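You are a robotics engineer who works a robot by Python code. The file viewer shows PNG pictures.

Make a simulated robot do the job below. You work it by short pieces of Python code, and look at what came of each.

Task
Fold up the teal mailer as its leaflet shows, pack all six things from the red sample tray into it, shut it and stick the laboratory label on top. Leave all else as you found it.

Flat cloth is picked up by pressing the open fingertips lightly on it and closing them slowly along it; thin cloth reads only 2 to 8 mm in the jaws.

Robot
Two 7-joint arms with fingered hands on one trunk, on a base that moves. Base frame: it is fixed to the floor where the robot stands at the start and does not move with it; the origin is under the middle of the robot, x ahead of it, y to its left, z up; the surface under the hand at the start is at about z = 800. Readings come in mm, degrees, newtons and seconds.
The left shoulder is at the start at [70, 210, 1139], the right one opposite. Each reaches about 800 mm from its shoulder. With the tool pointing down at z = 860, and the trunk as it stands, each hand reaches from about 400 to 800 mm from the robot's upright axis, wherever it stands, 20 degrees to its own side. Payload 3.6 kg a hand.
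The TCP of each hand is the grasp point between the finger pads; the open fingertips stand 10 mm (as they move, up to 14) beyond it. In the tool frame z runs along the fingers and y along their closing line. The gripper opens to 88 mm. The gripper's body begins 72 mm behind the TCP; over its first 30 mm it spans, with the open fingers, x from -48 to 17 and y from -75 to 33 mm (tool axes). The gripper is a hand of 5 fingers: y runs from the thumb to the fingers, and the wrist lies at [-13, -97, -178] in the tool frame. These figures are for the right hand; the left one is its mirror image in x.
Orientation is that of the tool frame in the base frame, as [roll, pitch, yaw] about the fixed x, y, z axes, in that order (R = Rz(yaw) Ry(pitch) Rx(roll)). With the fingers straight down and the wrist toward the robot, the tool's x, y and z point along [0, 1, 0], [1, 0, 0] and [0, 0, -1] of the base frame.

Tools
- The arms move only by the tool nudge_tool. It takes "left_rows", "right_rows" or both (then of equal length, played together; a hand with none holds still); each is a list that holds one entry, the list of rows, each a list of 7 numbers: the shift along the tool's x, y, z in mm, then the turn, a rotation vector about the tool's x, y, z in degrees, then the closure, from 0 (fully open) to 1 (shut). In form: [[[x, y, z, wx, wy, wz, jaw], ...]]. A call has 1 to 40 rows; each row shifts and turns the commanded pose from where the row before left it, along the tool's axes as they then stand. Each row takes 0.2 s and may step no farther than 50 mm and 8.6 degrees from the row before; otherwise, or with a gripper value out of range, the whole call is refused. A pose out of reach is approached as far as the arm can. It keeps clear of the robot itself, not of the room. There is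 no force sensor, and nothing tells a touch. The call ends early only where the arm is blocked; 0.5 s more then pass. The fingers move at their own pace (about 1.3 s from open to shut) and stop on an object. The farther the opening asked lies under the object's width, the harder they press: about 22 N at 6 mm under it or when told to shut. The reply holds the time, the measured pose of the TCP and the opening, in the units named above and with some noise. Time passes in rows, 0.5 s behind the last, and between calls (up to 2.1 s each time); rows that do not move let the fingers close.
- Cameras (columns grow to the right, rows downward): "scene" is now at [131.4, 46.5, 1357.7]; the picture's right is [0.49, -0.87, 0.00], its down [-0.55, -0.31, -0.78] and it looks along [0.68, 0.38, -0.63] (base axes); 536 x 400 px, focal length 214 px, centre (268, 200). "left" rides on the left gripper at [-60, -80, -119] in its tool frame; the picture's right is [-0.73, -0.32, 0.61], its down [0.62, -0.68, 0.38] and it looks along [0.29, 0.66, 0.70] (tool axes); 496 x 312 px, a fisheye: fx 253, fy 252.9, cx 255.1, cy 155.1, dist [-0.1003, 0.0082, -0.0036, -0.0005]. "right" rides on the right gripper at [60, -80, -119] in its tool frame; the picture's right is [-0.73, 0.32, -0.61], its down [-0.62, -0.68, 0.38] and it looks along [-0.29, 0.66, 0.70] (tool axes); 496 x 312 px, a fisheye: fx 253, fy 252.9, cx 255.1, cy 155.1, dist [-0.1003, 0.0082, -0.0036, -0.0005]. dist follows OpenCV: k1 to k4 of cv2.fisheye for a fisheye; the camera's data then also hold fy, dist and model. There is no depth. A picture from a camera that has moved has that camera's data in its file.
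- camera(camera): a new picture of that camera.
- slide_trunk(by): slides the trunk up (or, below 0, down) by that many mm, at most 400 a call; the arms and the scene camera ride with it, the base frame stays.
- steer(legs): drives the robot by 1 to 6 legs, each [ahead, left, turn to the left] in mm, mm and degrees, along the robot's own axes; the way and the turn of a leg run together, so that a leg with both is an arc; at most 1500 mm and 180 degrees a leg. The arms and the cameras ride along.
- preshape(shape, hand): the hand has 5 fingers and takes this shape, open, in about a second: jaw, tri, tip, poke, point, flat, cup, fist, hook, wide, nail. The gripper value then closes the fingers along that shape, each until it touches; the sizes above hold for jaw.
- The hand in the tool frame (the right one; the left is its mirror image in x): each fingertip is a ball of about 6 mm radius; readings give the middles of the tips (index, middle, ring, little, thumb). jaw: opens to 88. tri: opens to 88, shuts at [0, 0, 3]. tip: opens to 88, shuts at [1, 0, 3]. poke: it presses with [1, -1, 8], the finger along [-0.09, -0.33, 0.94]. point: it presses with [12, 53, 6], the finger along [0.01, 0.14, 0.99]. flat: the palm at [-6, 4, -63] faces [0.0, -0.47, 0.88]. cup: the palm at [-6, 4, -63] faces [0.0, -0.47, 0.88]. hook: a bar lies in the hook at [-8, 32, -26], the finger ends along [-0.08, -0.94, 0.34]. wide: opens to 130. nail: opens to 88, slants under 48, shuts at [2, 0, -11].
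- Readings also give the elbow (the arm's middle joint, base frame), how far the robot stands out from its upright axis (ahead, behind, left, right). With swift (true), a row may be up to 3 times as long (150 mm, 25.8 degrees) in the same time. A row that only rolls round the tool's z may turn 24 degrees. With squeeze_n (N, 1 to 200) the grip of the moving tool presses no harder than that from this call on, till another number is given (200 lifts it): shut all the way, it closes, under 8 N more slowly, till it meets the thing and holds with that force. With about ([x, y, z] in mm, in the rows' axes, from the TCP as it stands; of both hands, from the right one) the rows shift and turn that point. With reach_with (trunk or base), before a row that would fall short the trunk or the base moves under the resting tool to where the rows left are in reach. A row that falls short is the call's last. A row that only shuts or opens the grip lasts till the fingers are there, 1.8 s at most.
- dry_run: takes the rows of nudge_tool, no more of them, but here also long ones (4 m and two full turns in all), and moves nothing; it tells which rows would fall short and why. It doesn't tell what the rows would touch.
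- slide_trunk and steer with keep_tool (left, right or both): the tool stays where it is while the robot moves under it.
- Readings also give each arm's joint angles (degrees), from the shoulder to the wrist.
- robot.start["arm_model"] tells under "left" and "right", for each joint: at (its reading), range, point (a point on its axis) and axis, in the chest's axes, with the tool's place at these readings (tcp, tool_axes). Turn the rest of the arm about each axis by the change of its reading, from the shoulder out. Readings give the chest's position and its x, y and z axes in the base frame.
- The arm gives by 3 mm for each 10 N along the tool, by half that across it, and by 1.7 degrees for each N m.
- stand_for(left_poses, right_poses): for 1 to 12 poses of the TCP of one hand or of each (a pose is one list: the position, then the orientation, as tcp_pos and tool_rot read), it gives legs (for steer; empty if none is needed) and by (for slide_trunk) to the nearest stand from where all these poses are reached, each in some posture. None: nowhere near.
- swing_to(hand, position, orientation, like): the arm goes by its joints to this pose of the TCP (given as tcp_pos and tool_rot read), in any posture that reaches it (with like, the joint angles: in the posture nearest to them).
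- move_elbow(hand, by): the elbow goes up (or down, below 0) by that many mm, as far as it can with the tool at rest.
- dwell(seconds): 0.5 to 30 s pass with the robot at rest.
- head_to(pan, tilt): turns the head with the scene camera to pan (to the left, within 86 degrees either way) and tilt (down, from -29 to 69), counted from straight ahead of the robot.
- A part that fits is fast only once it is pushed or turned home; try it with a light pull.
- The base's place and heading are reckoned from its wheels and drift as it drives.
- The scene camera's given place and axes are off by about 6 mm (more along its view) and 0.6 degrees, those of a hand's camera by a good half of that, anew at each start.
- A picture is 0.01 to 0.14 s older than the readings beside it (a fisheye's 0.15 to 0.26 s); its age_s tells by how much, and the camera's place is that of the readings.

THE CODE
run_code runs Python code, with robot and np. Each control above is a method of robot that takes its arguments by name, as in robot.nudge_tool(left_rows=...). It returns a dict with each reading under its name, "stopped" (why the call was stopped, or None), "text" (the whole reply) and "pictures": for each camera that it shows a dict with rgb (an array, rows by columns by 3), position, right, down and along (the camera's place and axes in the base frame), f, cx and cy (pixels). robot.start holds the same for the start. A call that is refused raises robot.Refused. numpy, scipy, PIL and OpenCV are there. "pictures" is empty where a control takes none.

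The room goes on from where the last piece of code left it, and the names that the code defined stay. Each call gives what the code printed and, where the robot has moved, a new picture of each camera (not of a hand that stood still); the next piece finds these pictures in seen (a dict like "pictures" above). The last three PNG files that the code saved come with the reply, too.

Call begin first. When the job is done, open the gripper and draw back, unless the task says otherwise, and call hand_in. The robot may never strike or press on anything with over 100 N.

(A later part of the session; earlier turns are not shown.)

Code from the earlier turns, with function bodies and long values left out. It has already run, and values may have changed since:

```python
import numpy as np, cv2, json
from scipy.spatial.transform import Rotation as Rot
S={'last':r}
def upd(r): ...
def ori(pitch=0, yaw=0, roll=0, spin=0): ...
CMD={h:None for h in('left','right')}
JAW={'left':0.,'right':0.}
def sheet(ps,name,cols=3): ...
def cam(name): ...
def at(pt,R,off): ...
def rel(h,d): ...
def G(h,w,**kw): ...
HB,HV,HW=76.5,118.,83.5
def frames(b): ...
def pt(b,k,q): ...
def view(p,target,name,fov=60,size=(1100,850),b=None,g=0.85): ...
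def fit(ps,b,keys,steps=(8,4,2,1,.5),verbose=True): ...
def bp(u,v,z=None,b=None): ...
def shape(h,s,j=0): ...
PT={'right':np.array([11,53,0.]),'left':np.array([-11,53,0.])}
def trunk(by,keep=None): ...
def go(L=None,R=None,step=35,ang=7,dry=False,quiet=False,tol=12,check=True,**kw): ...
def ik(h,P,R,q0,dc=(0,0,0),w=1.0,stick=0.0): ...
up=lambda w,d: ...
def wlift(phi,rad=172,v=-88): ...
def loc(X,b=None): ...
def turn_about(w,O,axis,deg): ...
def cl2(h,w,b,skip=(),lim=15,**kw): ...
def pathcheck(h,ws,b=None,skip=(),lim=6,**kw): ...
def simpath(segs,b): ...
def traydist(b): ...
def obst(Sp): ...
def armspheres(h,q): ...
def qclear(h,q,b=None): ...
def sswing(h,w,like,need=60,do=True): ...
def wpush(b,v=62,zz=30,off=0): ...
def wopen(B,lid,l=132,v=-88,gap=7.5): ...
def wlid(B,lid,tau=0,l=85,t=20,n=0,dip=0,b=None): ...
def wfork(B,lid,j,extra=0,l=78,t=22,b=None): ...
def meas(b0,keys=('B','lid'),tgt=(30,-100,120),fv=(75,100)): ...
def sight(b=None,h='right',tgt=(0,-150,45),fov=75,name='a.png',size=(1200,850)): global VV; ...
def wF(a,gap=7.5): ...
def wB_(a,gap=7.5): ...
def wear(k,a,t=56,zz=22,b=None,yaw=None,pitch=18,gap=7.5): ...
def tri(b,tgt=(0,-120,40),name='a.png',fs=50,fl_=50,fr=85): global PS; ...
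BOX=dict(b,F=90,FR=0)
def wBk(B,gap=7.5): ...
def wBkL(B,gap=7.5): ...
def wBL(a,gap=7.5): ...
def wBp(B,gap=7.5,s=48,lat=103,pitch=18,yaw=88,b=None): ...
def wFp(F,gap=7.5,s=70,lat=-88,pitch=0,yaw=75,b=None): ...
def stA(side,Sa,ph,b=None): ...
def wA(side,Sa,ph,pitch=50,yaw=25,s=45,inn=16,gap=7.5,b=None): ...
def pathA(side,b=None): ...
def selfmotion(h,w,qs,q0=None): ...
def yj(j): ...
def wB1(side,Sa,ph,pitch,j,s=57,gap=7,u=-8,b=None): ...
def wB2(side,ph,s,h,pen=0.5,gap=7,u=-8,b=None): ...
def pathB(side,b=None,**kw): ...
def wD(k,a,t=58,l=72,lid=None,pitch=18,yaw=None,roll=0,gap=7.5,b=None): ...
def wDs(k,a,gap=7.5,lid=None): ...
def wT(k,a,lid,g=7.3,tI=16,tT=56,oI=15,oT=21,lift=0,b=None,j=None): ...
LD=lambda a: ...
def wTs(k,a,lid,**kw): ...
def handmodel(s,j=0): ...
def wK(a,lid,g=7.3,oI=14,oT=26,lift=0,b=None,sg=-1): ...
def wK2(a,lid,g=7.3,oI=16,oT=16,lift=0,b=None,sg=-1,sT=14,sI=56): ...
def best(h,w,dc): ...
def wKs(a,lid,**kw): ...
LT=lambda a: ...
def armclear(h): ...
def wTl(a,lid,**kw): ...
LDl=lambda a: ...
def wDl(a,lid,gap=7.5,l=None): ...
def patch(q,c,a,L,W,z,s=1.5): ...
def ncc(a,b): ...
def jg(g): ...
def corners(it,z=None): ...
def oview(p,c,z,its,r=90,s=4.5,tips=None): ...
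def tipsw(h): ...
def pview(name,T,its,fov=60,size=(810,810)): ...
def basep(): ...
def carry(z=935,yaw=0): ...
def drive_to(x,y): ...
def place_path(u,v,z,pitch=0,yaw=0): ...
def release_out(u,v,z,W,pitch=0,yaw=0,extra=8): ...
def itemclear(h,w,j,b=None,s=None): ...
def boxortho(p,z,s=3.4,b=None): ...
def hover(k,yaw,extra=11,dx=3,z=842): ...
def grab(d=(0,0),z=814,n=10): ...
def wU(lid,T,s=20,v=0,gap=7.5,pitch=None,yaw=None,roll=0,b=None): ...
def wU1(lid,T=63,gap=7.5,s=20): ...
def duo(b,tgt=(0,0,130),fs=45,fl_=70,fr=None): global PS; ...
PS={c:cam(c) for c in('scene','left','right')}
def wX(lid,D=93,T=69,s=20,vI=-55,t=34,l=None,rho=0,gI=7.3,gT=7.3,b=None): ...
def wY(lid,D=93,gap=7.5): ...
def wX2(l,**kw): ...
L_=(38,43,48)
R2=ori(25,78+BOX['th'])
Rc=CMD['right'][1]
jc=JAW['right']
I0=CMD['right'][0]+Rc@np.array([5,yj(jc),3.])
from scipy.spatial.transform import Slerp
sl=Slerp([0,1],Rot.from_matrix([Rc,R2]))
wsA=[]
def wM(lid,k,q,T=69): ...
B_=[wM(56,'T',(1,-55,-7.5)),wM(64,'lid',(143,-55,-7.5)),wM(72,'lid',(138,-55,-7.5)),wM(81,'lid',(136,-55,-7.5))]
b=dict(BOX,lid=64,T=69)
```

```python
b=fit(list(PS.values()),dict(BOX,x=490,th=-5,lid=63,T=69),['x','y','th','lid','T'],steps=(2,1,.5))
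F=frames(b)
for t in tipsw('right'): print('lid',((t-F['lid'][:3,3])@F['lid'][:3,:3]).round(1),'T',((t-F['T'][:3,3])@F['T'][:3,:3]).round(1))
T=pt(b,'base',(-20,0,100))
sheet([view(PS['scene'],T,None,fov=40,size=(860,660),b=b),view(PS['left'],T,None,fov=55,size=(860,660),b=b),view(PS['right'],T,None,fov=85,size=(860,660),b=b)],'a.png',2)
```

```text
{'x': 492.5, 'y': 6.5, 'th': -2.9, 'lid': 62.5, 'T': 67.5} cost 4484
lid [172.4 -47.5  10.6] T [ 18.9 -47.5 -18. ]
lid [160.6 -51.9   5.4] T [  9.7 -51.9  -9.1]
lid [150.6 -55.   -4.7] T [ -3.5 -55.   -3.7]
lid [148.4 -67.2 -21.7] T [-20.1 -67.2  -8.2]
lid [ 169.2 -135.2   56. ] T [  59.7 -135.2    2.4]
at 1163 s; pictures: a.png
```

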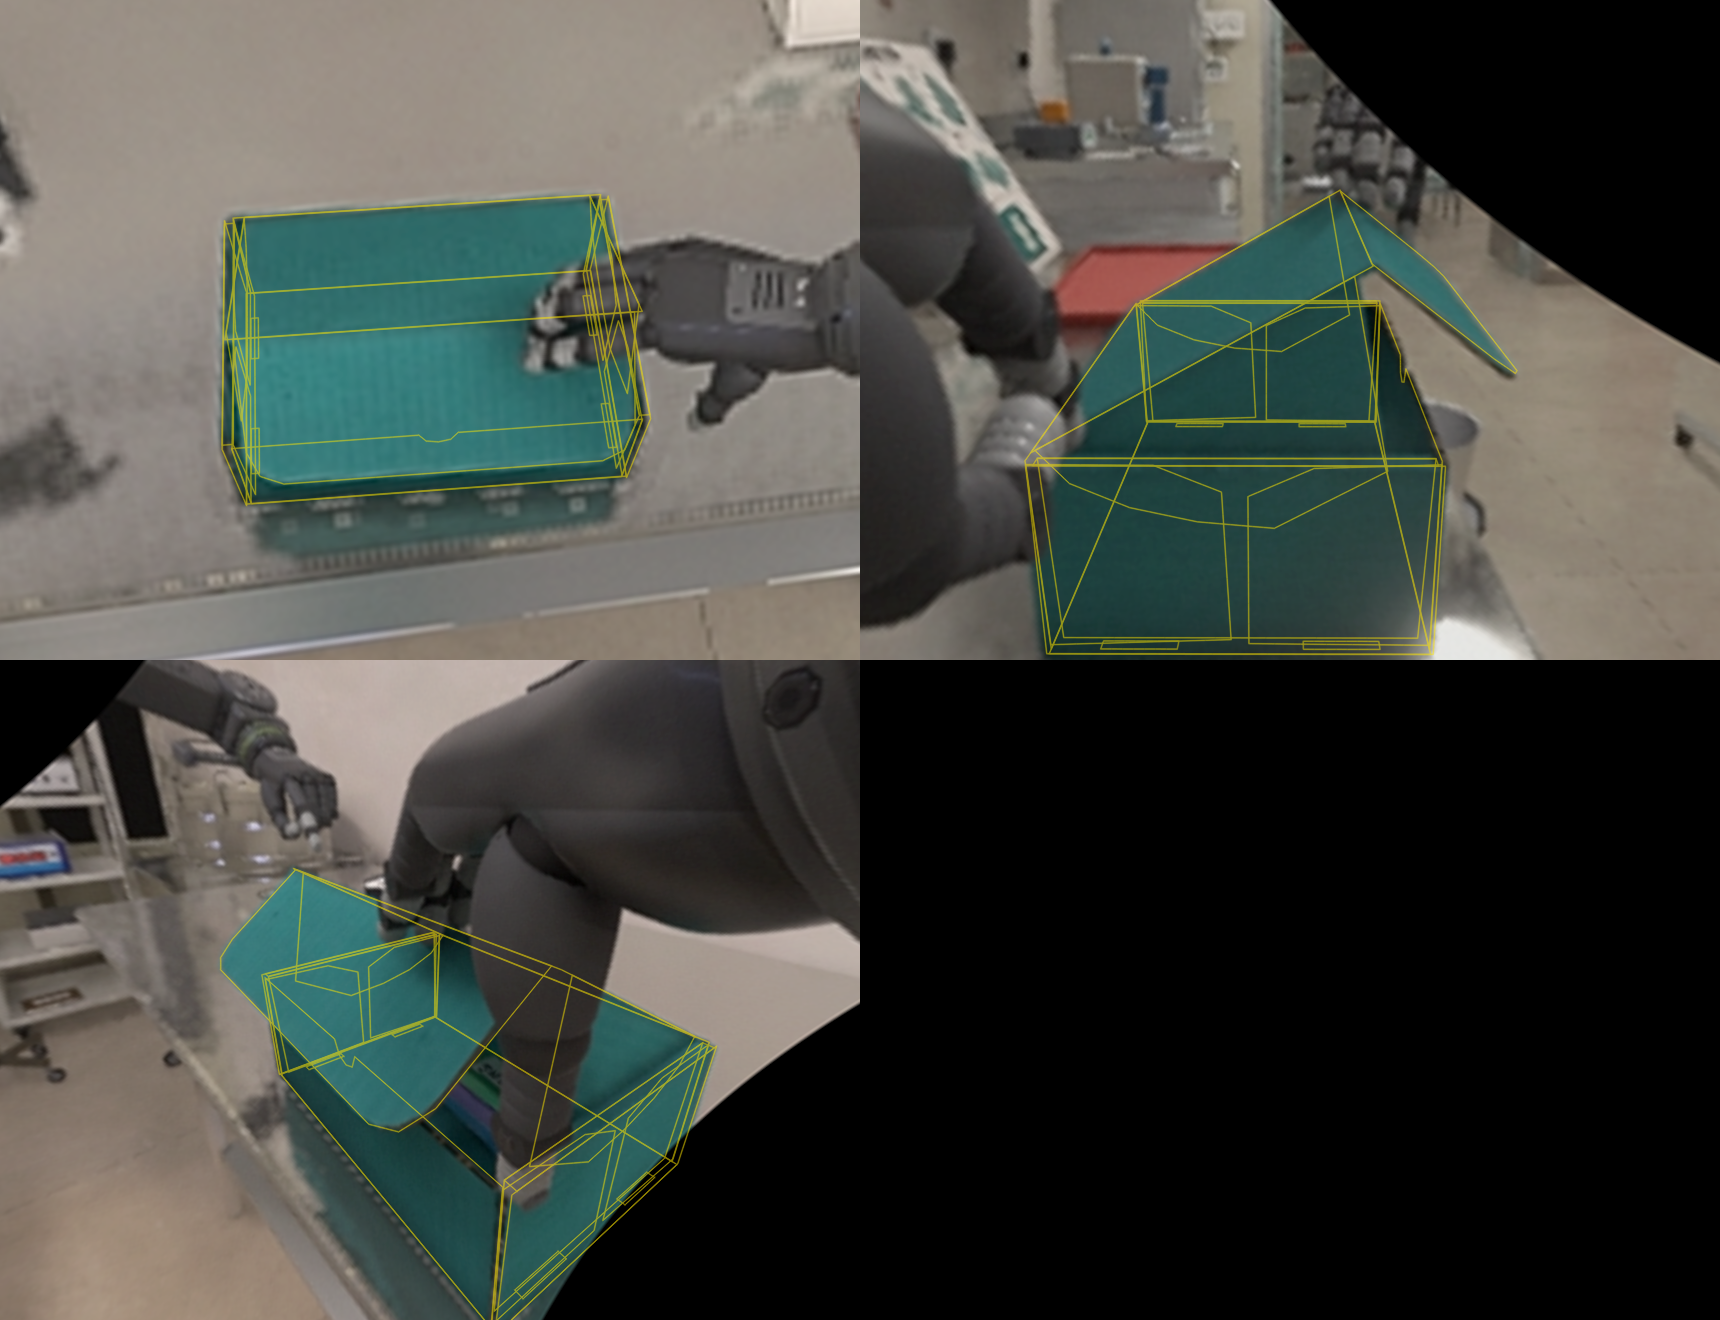

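```python
BOX.update(x=492,y=6.5,th=-3.0,lid=62.5,T=68)
def wLl(lid,gap=7.5,l=120,v=35):
    b=dict(BOX,lid=lid); return at(pt(b,'lid',(l,v,-gap)),ori(12,-84),PT['left']),b
w1,b=wLl(62.5,gap=28); print(w1[0].round(),cl2('left',w1,b,lim=25))
ws=[(np.array([500,230,975.]),w1[1]),up(w1,[0,0,20]),w1,wLl(64.5)[0]]
pathcheck('left',ws,BOX,lim=12)
G('left',ws[:3],step=20); G('left',ws[3:],step=6)
G('right',[rel('right',(-4,-6,14)),rel('right',(-15,-70,45))],step=12)
G('left',[wLl(l)[0] for l in(69,74,79)],step=6)
b=dict(BOX,lid=78.5)
duo(b,tgt=(-20,0,90),fs=40,fl_=85,fr=70)
```

```text
[488.  95. 957.] [(20.7, 'lid', 'f0'), (24.4, 'lid', 'th')]
left path 20 steps; worst [((-4.0, 'lid', 'f0'), 19), ((8.4, 'lid', 'f0'), 18)]
left [489.8, 95.0, 956.5] [167.9, -0.1, 5.9] gap 0.0 err [ 1.7  0.3 -0.4] [-0.1 -0.1 -0.1] q [79.5, 41.8, -105.7, 97.5, 119.8, -28.8, -54.8] elb [317.1, 444.9, 1220.6]
left [475.7, 97.2, 934.4] [167.9, -0.2, 6.0] gap 0.0 err [-0.1  1.8 -1.1] [-0.1 -0.2 -0. ] q [76.8, 42.3, -106.4, 98.4, 117.9, -26.3, -55.3] elb [319.3, 446.6, 1208.4]
right [390.2, -152.1, 985.3] [155.2, -0.2, 161.0] gap 87.9 err [ 0.4 -0.9  0.5] [-0.1  0.3  0.2] q [-3.0, 74.7, -21.5, 120.5, 122.5, -36.3, -71.2] elb [99.9, -452.4, 1182.3]
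left [464.0, 96.4, 907.3] [167.8, -0.1, 6.0] gap 0.1 err [ 0.4  0.4 -0.4] [-0.2 -0.1 -0. ] q [72.8, 42.1, -106.5, 97.9, 116.3, -24.0, -56.9] elb [311.3, 447.0, 1194.0]
at 1171 s; pictures: scene, right, left, a.png
```

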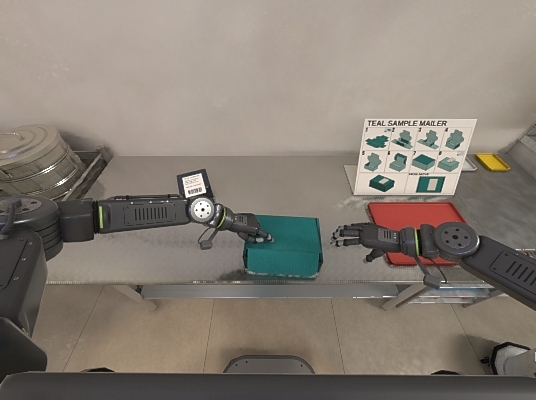

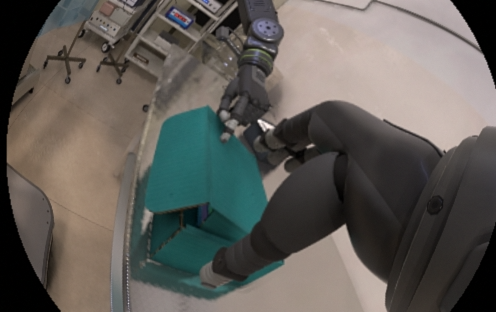

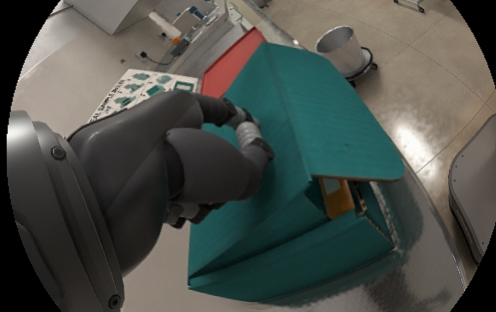

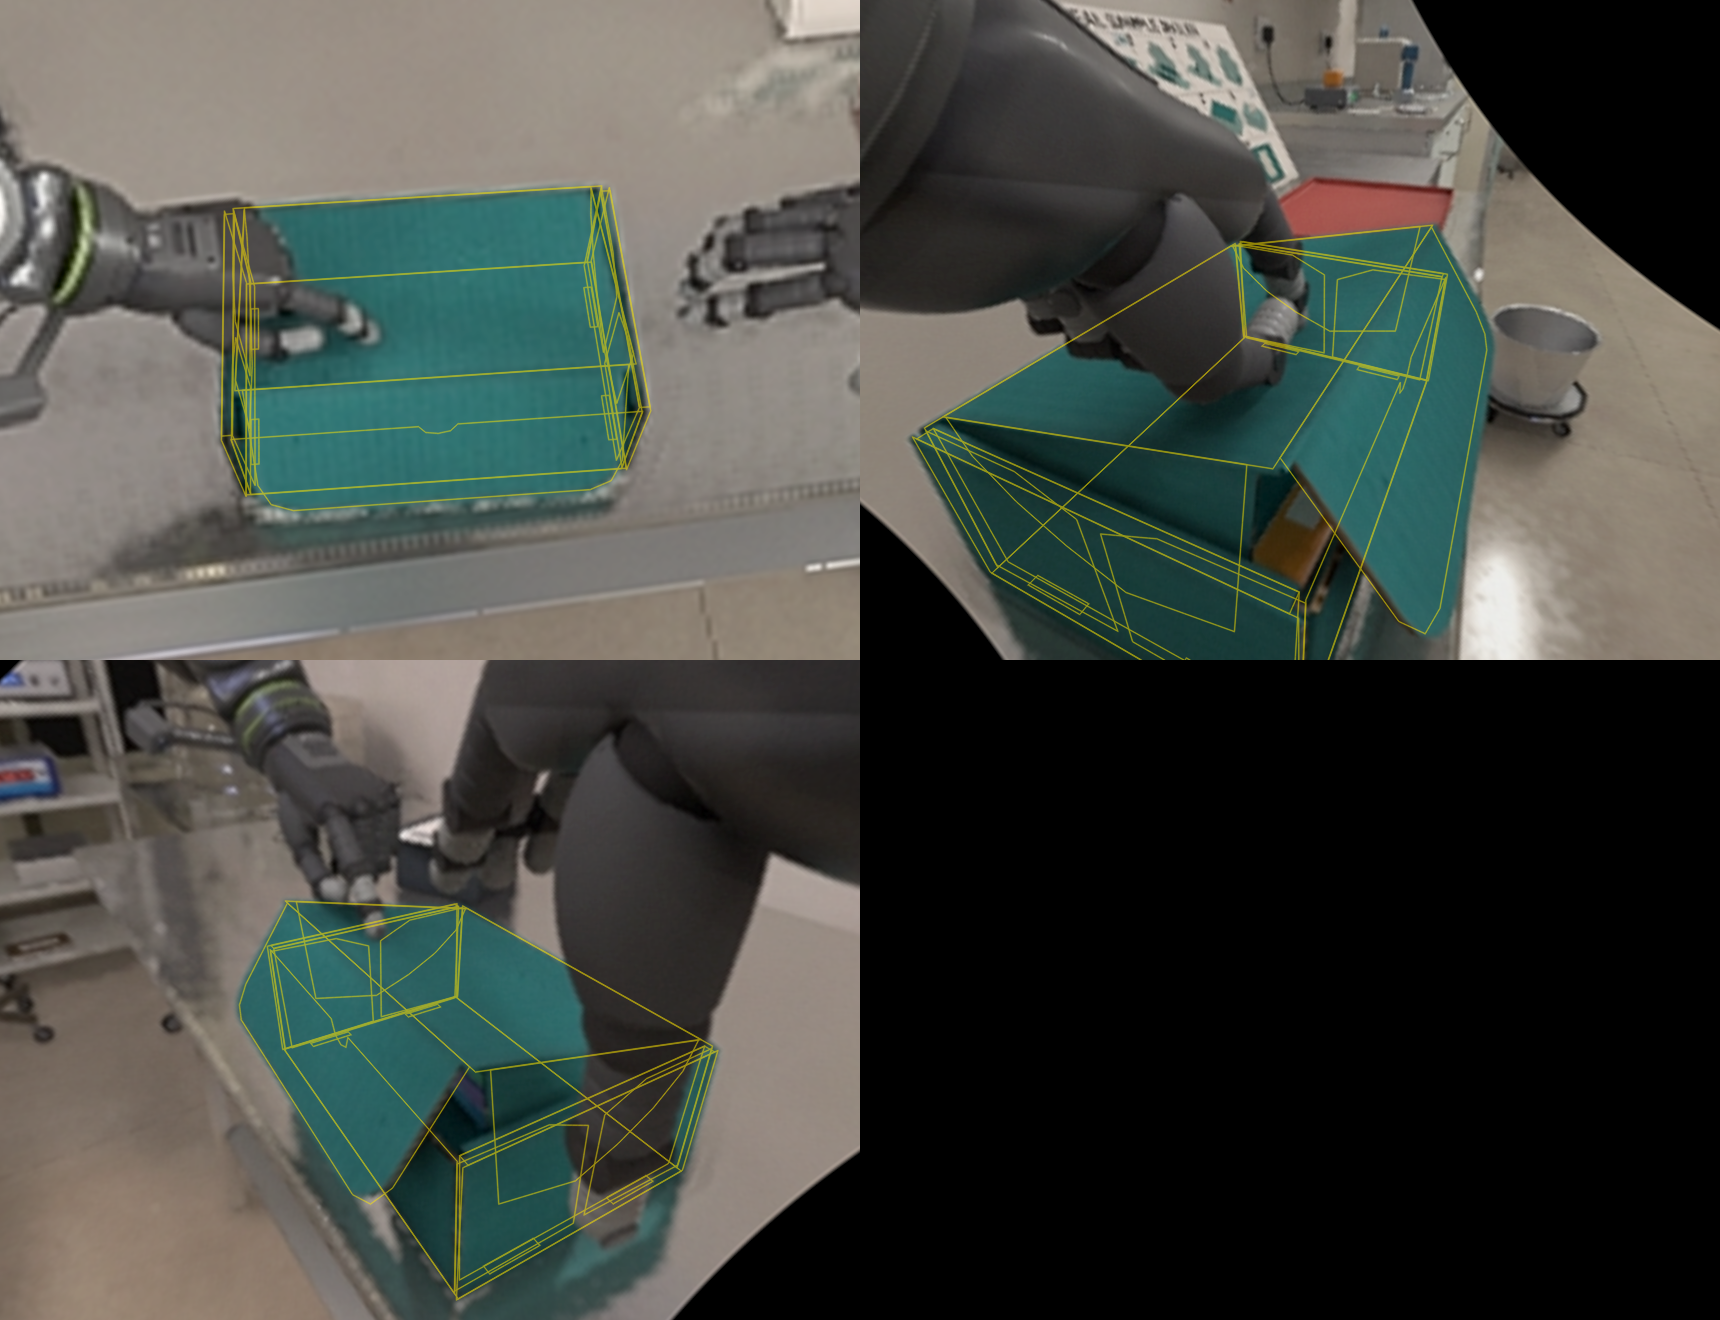

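```python
G('left',[wLl(l)[0] for l in(72,64,56,48,42)],step=9)
G('left',[rel('left',(10,20,25))],step=15)
robot.dwell(seconds=0.5)
PS={c:cam(c) for c in('scene','left','right')}
b=fit(list(PS.values()),dict(BOX,lid=52,T=68),['x','y','th','lid','T'],steps=(2,1,.5))
T=pt(b,'base',(-20,0,110))
sheet([view(PS['scene'],T,None,fov=40,size=(860,660),b=b),view(PS['left'],T,None,fov=80,size=(860,660),b=b),view(PS['right'],T,None,fov=70,size=(860,660),b=b)],'a.png',2)
```

```text
left [507.5, 94.9, 968.6] [168.0, -0.2, 6.0] gap 0.1 err [ 0.1  1.2 -1.6] [ 0.  -0.2  0. ] q [79.3, 40.7, -102.4, 94.0, 121.0, -32.6, -55.8] elb [322.9, 439.8, 1220.6]
left [516.0, 114.3, 993.5] [167.9, -0.2, 6.0] gap 0.1 err [-1.4  0.6 -1.7] [-0.1 -0.2 -0. ] q [80.7, 43.6, -99.9, 94.3, 122.6, -37.0, -56.8] elb [319.8, 449.1, 1232.0]
{'x': 492, 'y': 8.5, 'th': -3.6, 'lid': 54.5, 'T': 66} cost 4953
at 1176 s; pictures: scene, left, a.png
```

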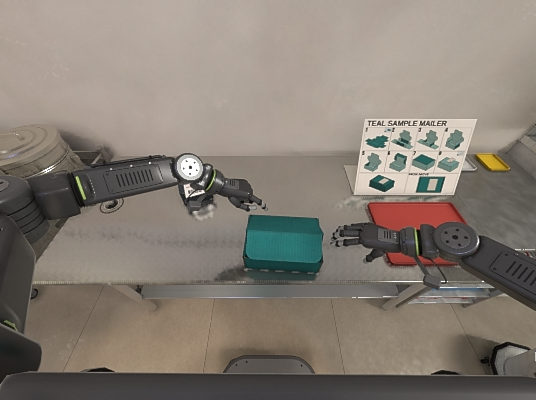

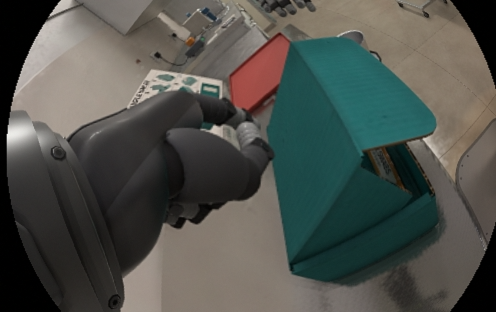

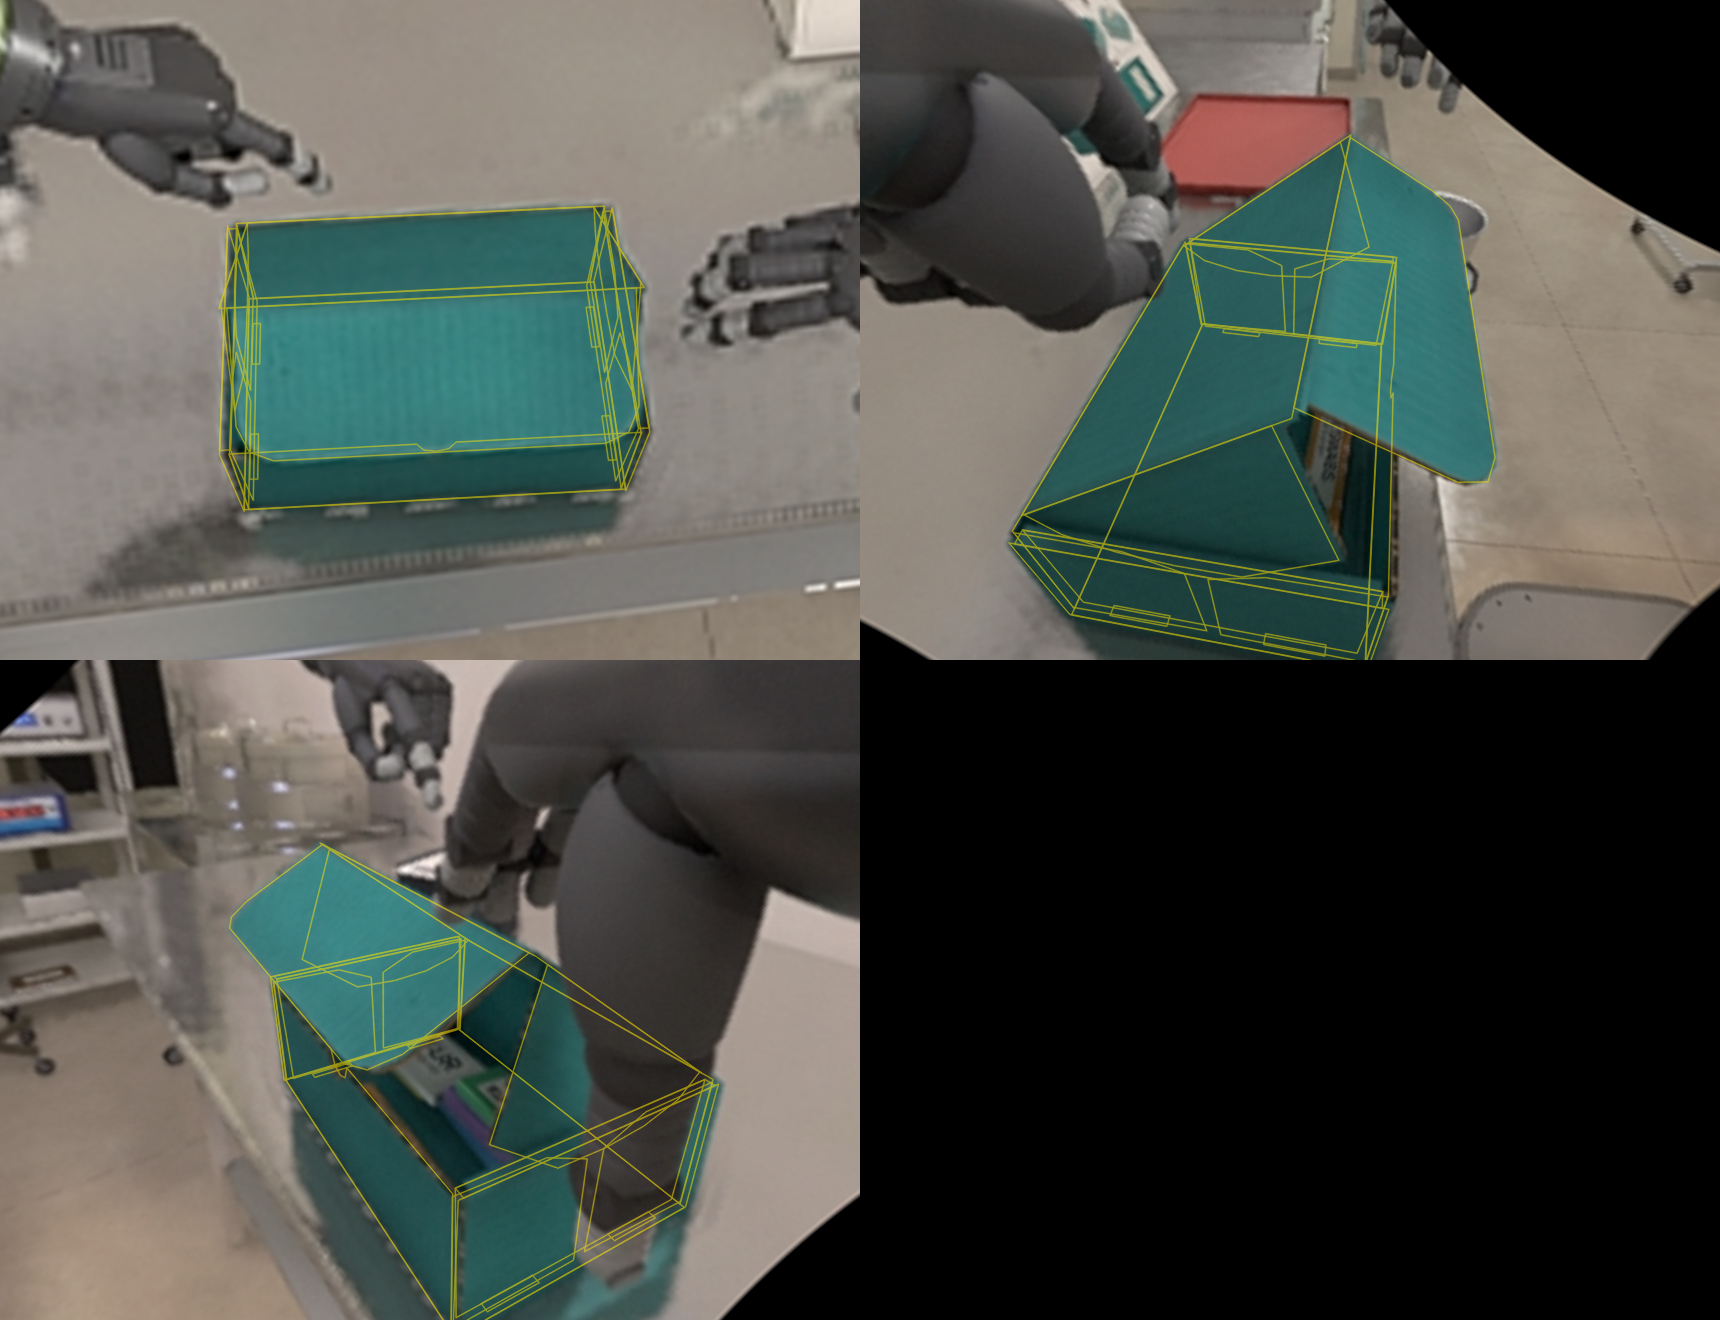

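```python
BOX.update(x=492,y=8,th=-3.4,lid=54.5,T=66)
def wS(gap=7.0,z=62,v=0,roll=15,pitch=5,b=None):
    b=b or BOX
    best=None
    for dy in np.arange(-8,8,.25):
        R=ori(pitch,-90+b['th']+dy,roll); a=R@np.array([-5,49,2.]); c=R@np.array([0,-50,1.]); e=abs((a-c)@frames(b)['base'][:3,0])
        if best is None or e<best[0]: best=(e,R,(a+c)/2)
    u=HB+1.5+z*np.tan(np.radians(90-b['B']))+gap-1
    return (bp(u,v,801+z,b)-best[2],best[1],0.)
ql=np.array(S['last']['left_joint angles'])
for roll in(-15,-8,0,8,15):
    w=wS(roll=roll); q,e,m,pts=ik('left',w[0],w[1],ql)
    print(roll,w[0].round(),cl2('left',w,BOX,lim=15,s='jaw',j=0),'e %.1f m %.0f'%(e,m),q.round(),pts[5].round())
def wV(lid,T,s=58,gap=7.5,v=0): return wU(lid,T,s=s,v=v,gap=gap,pitch=22,yaw=35)
qr=np.array(S['last']['right_joint angles'])
for lid,T in[(54.5,66),(55,85),(55,106),(62,105),(68,102)]:
    w,b=wV(lid,T); qr,e,m,pts=ik('right',w[0],w[1],qr)
    print(lid,T,w[0].round(),'tip',loc(pt(b,'T',(78,0,0))).round(1)[[0,2]],cl2('right',w,b,lim=15,s='point',j=0),'e %.1f m %.0f'%(e,m),qr.round())
print(basep(),S['last']['chest position'])
```

```text
-15 [581.   2. 864.] [(-0.5, 'B', 'th'), (-0.0, 'B', 'f0'), (3.8, 'lid', 'f0'), (5.4, 'lid', 'th'), (11.9, 'B', 'thb')] e 19.6 m 9 [ 66.  -8. -98.  11. 136. -66. -84.] [ 612.  118. 1033.]
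-8 [581.   2. 864.] [(-0.3, 'B', 'th'), (-0.0, 'B', 'f0'), (2.1, 'lid', 'f0'), (2.6, 'lid', 'th'), (9.4, 'B', 'thb')] e 5.8 m 10 [ 64.  -8. -80.  12. 117. -65. -86.] [ 610.  115. 1032.]
0 [581.   3. 865.] [(-1.0, 'B', 'th'), (-0.7, 'lid', 'th'), (-0.3, 'B', 'f0'), (-0.3, 'lid', 'f0'), (6.3, 'lid', 'thb')] e 0.0 m 25 [ 60.   3. -74.  37. 103. -56. -75.] [ 594.  114. 1033.]
8 [580.   3. 865.] [(-4.1, 'B', 'th'), (-3.7, 'lid', 'th'), (-3.1, 'B', 'f0'), (-3.1, 'lid', 'f0'), (1.0, 'lid', 'cam')] e 0.0 m 32 [ 56.   9. -73.  52.  93. -48. -69.] [ 569.  115. 1034.]
15 [580.   3. 865.] [(-15.1, 'lid', 'cam'), (-11.2, 'DL', 'cam'), (-6.9, 'B', 'th'), (-5.7, 'lid', 'th'), (-5.4, 'B', 'f0')] e 0.0 m 36 [ 54.  13. -72.  60.  84. -43. -65.] [ 547.  114. 1031.]
54.5 66 [363. -22. 934.] tip [-106.9  136.6] [(0.2, 'T', 'f0')] e 0.1 m 4 [  40.   56.  -93.  138.  160.   57. -103.]
55 85 [372. -22. 916.] tip [-91.4 114.9] [(0.2, 'T', 'f0')] e 0.1 m 6 [  40.   55.  -94.  134.  158.   54. -101.]
55 106 [389. -23. 903.] tip [-67.1 100. ] [(0.2, 'T', 'f0')] e 0.1 m 6 [ 43.  53. -97. 130. 158.  52. -98.]
62 105 [385. -23. 885.] tip [-69.4  82.4] [(0.2, 'T', 'f0'), (14.3, 'T', 'curl3')] e 0.0 m 9 [ 39.  53. -95. 127. 155.  50. -97.]
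68 102 [380. -23. 870.] tip [-72.5  67.6] [(0.2, 'T', 'f0'), (5.0, 'F', 'f0'), (13.2, 'T', 'curl3')] e 0.0 m 12 [ 35.  52. -93. 125. 152.  49. -97.]
[10.4 50.1 -0.1] [12.4, 49.7, 1274.7]
at 1176 s; pictures: none, as the robot has not moved
```

```python
def wV(lid,T,s=58,gap=7.5,v=0,yaw=58,pitch=20,roll=12): return wU(lid,T,s=s,v=v,gap=gap,pitch=pitch,yaw=yaw,roll=roll)
for roll in(-12,0,12):
  for yaw in(50,62):
    print(roll,yaw,[cl2('right',*wV(l,T,yaw=yaw,roll=roll),lim=15,s='point',j=0)[1:3] for l,T in[(54.5,66),(55,106),(68,102)]])
wl_=wS(roll=-8)
qr0=np.array(S['last']['right_joint angles'])
for dc in[(0,0,0),(20,-30,0),(35,-30,0),(20,-30,-30),(0,-30,-50),(35,-30,20),(20,-70,-10)]:
    q,e,m,pts=ik('left',wl_[0],wl_[1],ql,dc); out=['L e%.0f m%.0f'%(e,m),q.round()]
    qr=qr0
    for l,T in[(54.5,66),(68,102)]:
        w,b=wV(l,T,roll=0); qr,e,m,pts=ik('right',w[0],w[1],qr,dc); out+=['R e%.0f m%.0f'%(e,m),qr.round()]
    print(dc,*out)
```

```text
-12 50 [[], [(8.8, 'T', 'curl3'), (11.5, 'T', 'curl2')], [(3.3, 'T', 'curl3'), (5.0, 'F', 'f0')]]
-12 62 [[(14.9, 'T', 'th')], [(0.2, 'T', 'f0'), (1.9, 'T', 'curl2')], [(-2.2, 'T', 'curl2'), (0.2, 'T', 'f0')]]
0 50 [[], [(0.9, 'T', 'curl3'), (5.9, 'T', 'curl2')], [(0.2, 'T', 'f0'), (3.1, 'T', 'curl2')]]
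0 62 [[(9.5, 'T', 'curl2'), (11.2, 'T', 'curl3')], [(-4.3, 'T', 'curl2'), (0.2, 'T', 'f0')], [(-7.6, 'T', 'curl2'), (-7.5, 'T', 'palm')]]
12 50 [[(7.7, 'T', 'curl3'), (8.0, 'T', 'curl2')], [(0.2, 'T', 'f0'), (1.0, 'T', 'curl2')], [(-3.3, 'T', 'palm'), (-0.8, 'T', 'curl2')]]
12 62 [[(1.0, 'T', 'curl3'), (2.3, 'T', 'curl2')], [(-7.8, 'T', 'curl2'), (-7.6, 'T', 'curl3')], [(-7.4, 'T', 'curl2'), (-7.4, 'T', 'curl3')]]
(0, 0, 0) L e6 m10 [ 64.  -8. -80.  12. 117. -65. -86.] R e0 m13 [ 15.  58. -54. 131.  33. -31.  13.] R e0 m26 [ 12.  52. -54. 118.  38. -24.   1.]
(20, -30, 0) L e0 m19 [ 61.   6. -77.  37. 110. -62. -75.] R e0 m10 [ 16.  54. -58. 134.  23. -36.  21.] R e0 m24 [ 11.  48. -56. 120.  26. -28.  10.]
(35, -30, 0) L e0 m21 [ 60.  11. -79.  47. 109. -60. -70.] R e0 m8 [ 13.  55. -58. 136.  19. -37.  23.] R e0 m21 [  9.  49. -57. 123.  21. -28.  14.]
(20, -30, -30) L e0 m19 [ 64.  11. -80.  46. 112. -62. -69.] R e0 m6 [ 22.  56. -60. 138.  24. -40.  25.] R e0 m18 [ 15.  51. -58. 126.  25. -31.  15.]
(0, -30, -50) L e0 m16 [ 67.   7. -80.  38. 114. -65. -72.] R e0 m7 [ 31.  57. -63. 137.  29. -40.  27.] R e0 m18 [ 20.  51. -58. 126.  30. -33.  15.]
(35, -30, 20) L e0 m21 [ 58.   8. -77.  41. 108. -60. -74.] R e0 m11 [ 11.  54. -58. 133.  18. -34.  22.] R e0 m25 [  8.  48. -57. 119.  22. -25.  11.]
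(20, -70, -10) L e0 m18 [ 62.  14. -80.  45. 113. -63. -74.] R e0 m10 [ 23.  47. -65. 134.  17. -43.  27.] R e0 m23 [ 14.  42. -59. 121.  20. -34.  15.]
at 1176 s; pictures: none, as the robot has not moved
```

```python
for dc in[(20,-20,0),(28,-20,15),(35,-20,30)]:
    q,e,m,pts=ik('left',wl_[0],wl_[1],ql,dc); print(dc,'L e%.0f m%.0f'%(e,m),q.round())
    for yaw,roll,pitch in[(42,-6,14),(42,0,22),(48,-14,12),(35,0,12)]:
        qr=qr0; out=[]
        for l,T in[(54.5,66),(68,102)]:
            w,b=wV(l,T,yaw=yaw,roll=roll,pitch=pitch); qr,e,m,pts=ik('right',w[0],w[1],qr,dc); out+=['e%.0f m%.0f q4 %.0f'%(e,m,qr[3])]
        print('   ',yaw,roll,pitch,out,[c for c in cl2('right',w,b,lim=15,s='point',j=0) if c[2]!='f0'][:1])
```

```text
(20, -20, 0) L e0 m19 [ 61.   5. -77.  36. 110. -62. -75.]
    42 -6 14 ['e8 m0 q4 141', 'e0 m0 q4 129'] [(7.2, 'T', 'curl3')]
    42 0 22 ['e0 m5 q4 139', 'e0 m13 q4 125'] [(5.6, 'T', 'curl3')]
    48 -14 12 ['e0 m2 q4 142', 'e0 m15 q4 129'] [(6.0, 'T', 'curl3')]
    35 0 12 ['e15 m0 q4 142', 'e5 m0 q4 130'] [(10.7, 'T', 'curl3')]
(28, -20, 15) L e0 m20 [ 59.   5. -76.  36. 109. -61. -75.]
    42 -6 14 ['e0 m4 q4 140', 'e0 m17 q4 127'] [(7.2, 'T', 'curl3')]
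    42 0 22 ['e0 m7 q4 137', 'e0 m16 q4 123'] [(5.6, 'T', 'curl3')]
    48 -14 12 ['e0 m3 q4 141', 'e0 m16 q4 128'] [(6.0, 'T', 'curl3')]
    35 0 12 ['e11 m0 q4 141', 'e1 m0 q4 128'] [(10.7, 'T', 'curl3')]
(35, -20, 30) L e0 m20 [ 57.   4. -75.  35. 107. -61. -77.]
    42 -6 14 ['e0 m5 q4 139', 'e0 m19 q4 125'] [(7.2, 'T', 'curl3')]
    42 0 22 ['e0 m9 q4 135', 'e0 m19 q4 121'] [(5.6, 'T', 'curl3')]
    48 -14 12 ['e0 m5 q4 139', 'e0 m18 q4 126'] [(6.0, 'T', 'curl3')]
    35 0 12 ['e0 m5 q4 139', 'e0 m18 q4 126'] [(10.7, 'T', 'curl3')]
at 1176 s; pictures: none, as the robot has not moved
```

```python
G('right',[rel('right',(-20,-30,0))])
G('left',[rel('left',(20,50,0))])
trunk(30)
drive_to(40,28)
shape('left','jaw'); shape('right','point')
PS={c:cam(c) for c in('scene','left','right')}
b=fit(list(PS.values()),dict(BOX),['x','y','th','lid','T'],steps=(2,1,.5))
T=pt(b,'base',(-20,0,110))
sheet([view(PS['scene'],T,None,fov=40,size=(860,660),b=b),view(PS['left'],T,None,fov=70,size=(860,660),b=b),view(PS['right'],T,None,fov=70,size=(860,660),b=b)],'a.png',2)
```

```text
right [370.2, -181.7, 983.6] [155.2, -0.2, 160.9] gap 87.9 err [ 0.4 -0.5 -1.2] [-0.1  0.3  0.1] q [-23.4, 82.7, -6.4, 120.4, 139.3, -34.2, -87.7] elb [89.1, -461.9, 1224.4]
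left [537.2, 166.3, 995.4] [167.9, -0.2, 6.0] gap 0.1 err [-0.2  2.6  0.2] [-0.1 -0.2 -0. ] q [77.6, 47.0, -95.3, 87.4, 127.9, -44.9, -67.1] elb [302.9, 464.3, 1228.5]
chest [14.1, 50.0, 1306.9] None
base [40.1, 28.8, 0.0] chest [43.4, 27.2, 1307.8] None gap 87.9
left jaw [[-4.3, 49.8, 1.7], [9.1, 49.6, 3.3], [22.7, 49.7, -0.9], [35.8, 48.7, -15.9], [-0.1, -49.8, 1.5]] None
right point [[11.7, 52.8, 0.1], [-7.9, -5.7, -48.3], [-21.3, -8.5, -54.0], [-30.8, -7.3, -56.1], [14.2, 26.0, -21.4]] None
{'x': 491, 'y': 8.5, 'th': -3.0, 'lid': 55.0, 'T': 66} cost 4732
at 1186 s; pictures: scene, right, left, a.png
```

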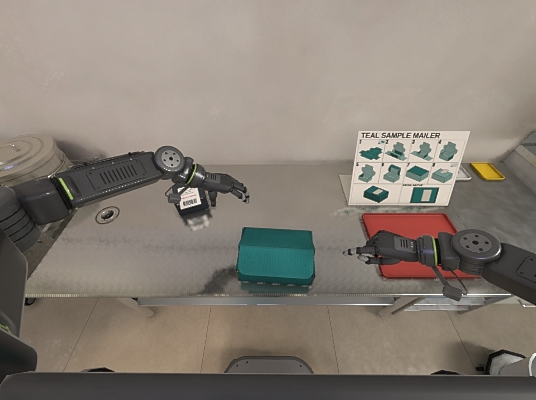

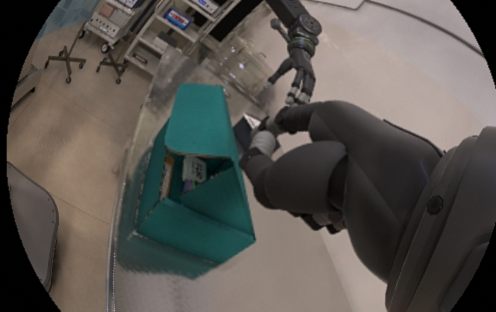

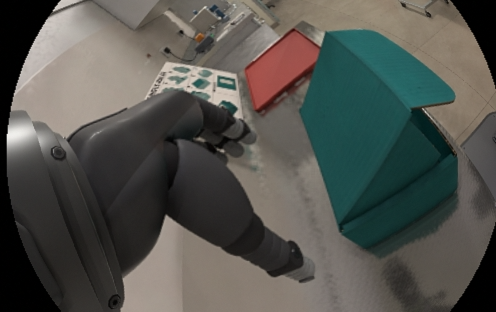

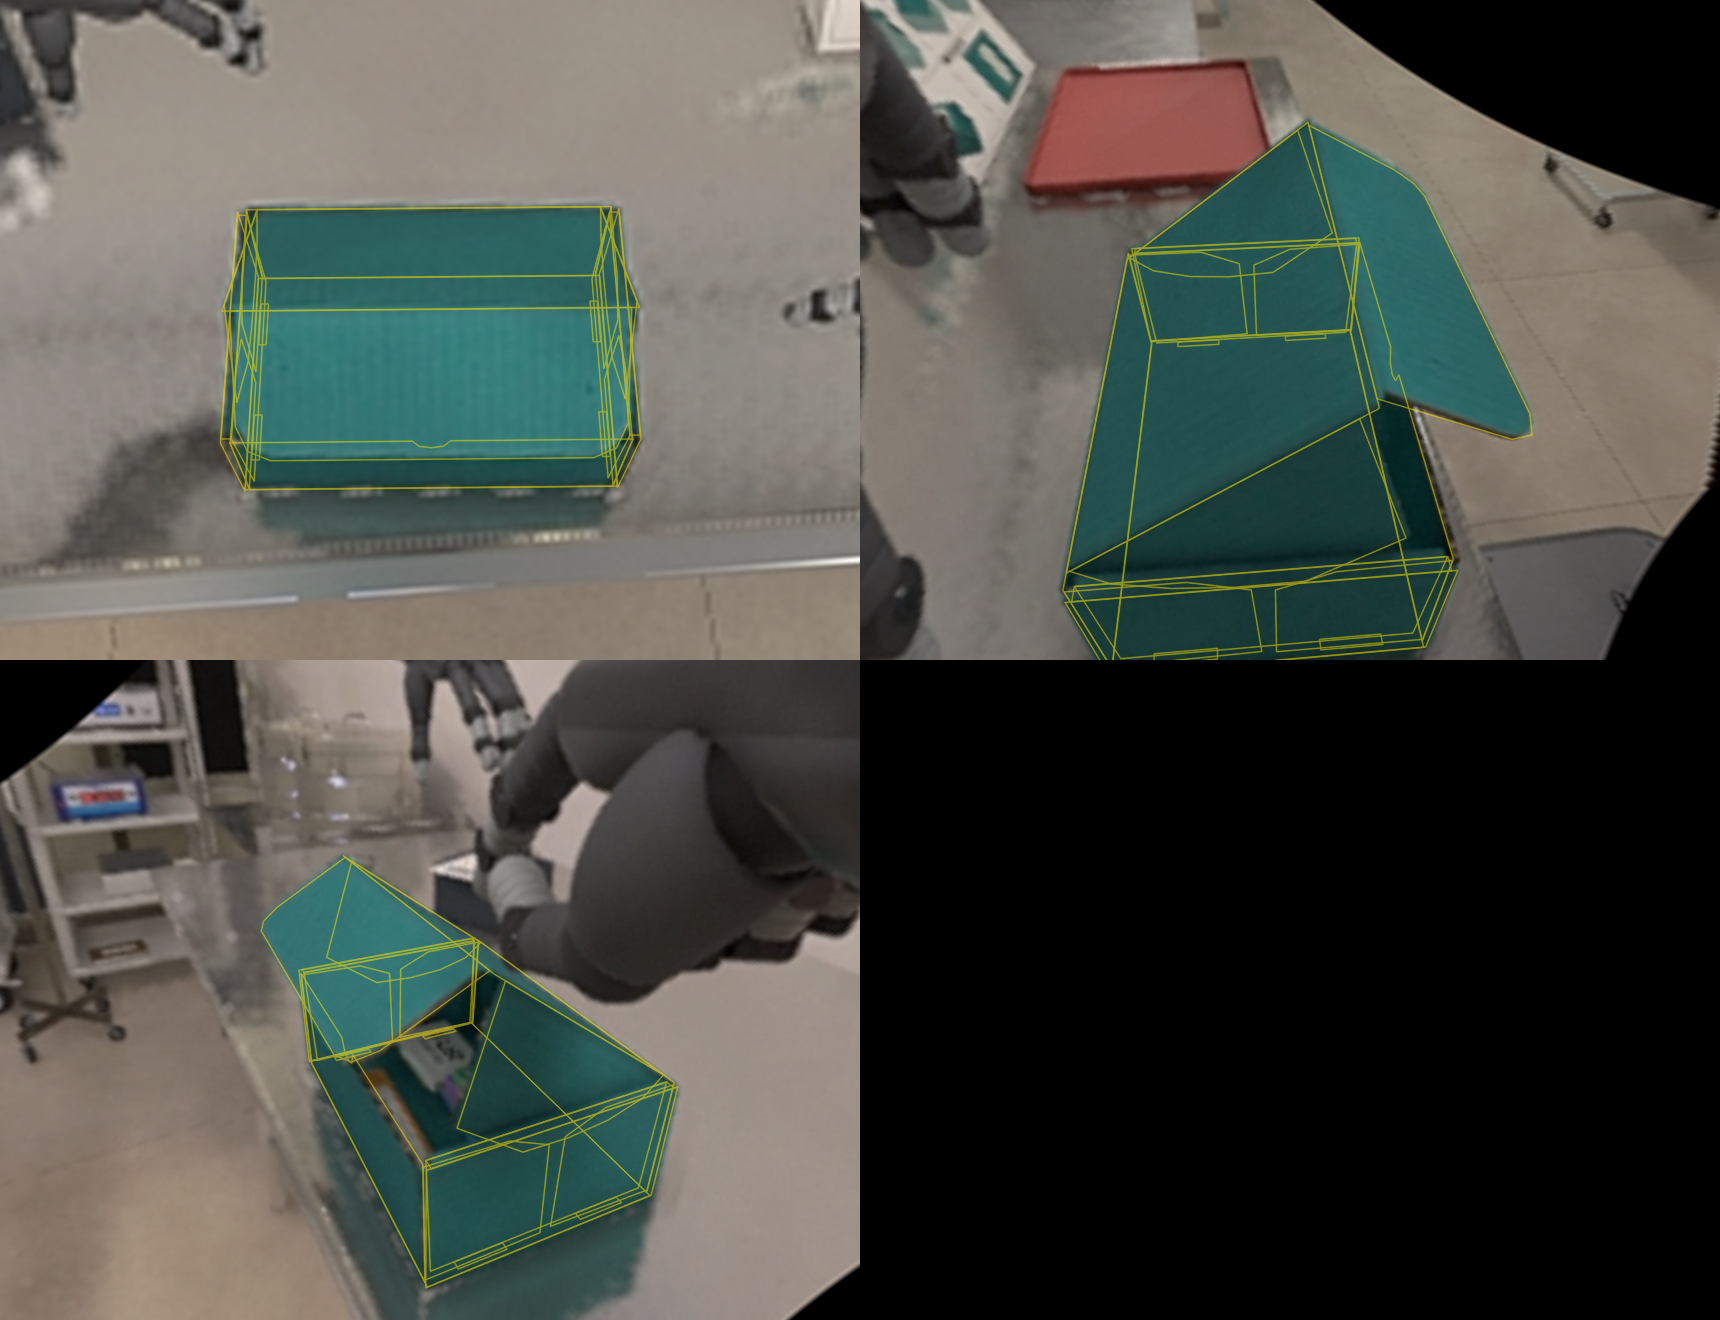

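```python
BOX.update(x=491.3,y=8.3,th=-3.1,lid=55,T=66)
def wV(lid,T,s=58,gap=7.5,v=0,yaw=40,pitch=24,roll=0): return wU(lid,T,s=s,v=v,gap=gap,pitch=pitch,yaw=yaw,roll=roll)
wl_=wS(roll=-7,z=64); du=frames(BOX)['base'][:3,0]; dv=frames(BOX)['base'][:3,1]
wsl=[up(wl_,du*8+[0,40,90]),up(wl_,du*8+[0,0,35]),up(wl_,du*7),wl_]
pathcheck('left',wsl,BOX,lim=10); G('left',wsl,dry=True)
w0,b0=wV(55,66,gap=22)
wsr=[(np.array([375,-120,1000.]),ori(24,55)),up(w0,[0,0,25]),w0]
pathcheck('right',wsr,BOX,lim=14)
G('right',wsr+[wV(l,T)[0] for l,T in[(55,66),(55,85),(55,107),(62,106),(68,102)]],dry=True)
```

```text
left path 18 steps; worst [((-0.2, 'B', 'th'), 17), ((6.7, 'B', 'th'), 14), ((6.8, 'B', 'th'), 15), ((6.8, 'B', 'th'), 16)]
9 rows: ['every row is in reach']
right path 15 steps; worst []
12 rows: ['every row is in reach']
at 1189 s; pictures: scene
```

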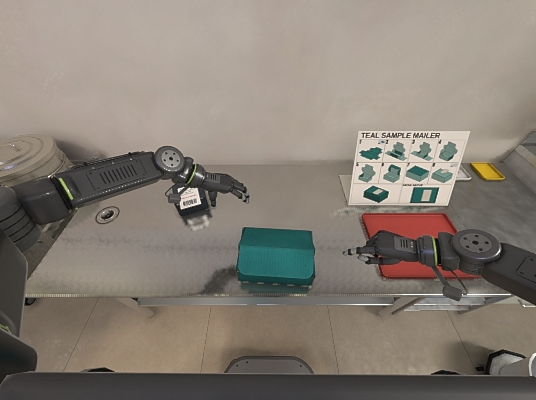

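```python
G('left',wsl[:3],step=20); G('left',wsl[3:],step=4)
G('right',wsr,step=20)
upd(robot.dwell(seconds=0.5))
print([loc(t).round(1) for t in tipsw('left')[[0,4]]], loc(tipsw('right')[0]).round(1), loc(pt(b0,'T',(58,0,-22))).round(1))
duo(BOX,tgt=(-30,0,110),fs=45,fl_=100,fr=85)
```

```text
left [588.4, 3.1, 867.4] [175.1, 7.2, -0.9] gap 80.6 err [1.3 0.2 1.2] [ 0.1  0.2 -0.1] q [62.7, 3.8, -92.8, 32.6, 126.3, -56.2, -81.0] elb [384.2, 230.9, 1164.5]
left [580.3, 3.5, 866.3] [175.2, 7.2, -0.9] gap 79.7 err [0.2 0.3 0.1] [ 0.2  0.2 -0.1] q [63.6, 6.3, -96.4, 38.0, 128.7, -53.2, -79.4] elb [384.9, 244.0, 1166.2]
right [356.5, -24.5, 944.6] [156.1, -0.3, 126.8] gap 0.0 err [-2.3 -0.4  1.2] [ 0.2  0.3 -0.1] q [-26.6, 28.8, -29.2, 136.8, 3.7, -38.4, 6.4] elb [11.8, -317.6, 1049.6]
[array([ 86.7, -47.3,  68.4]), array([86.1, 52. , 59.8])] [-103.3   -0.3  165.1] [-100.6   -0.   163.9]
at 1200 s; pictures: scene, right, left, a.png
```

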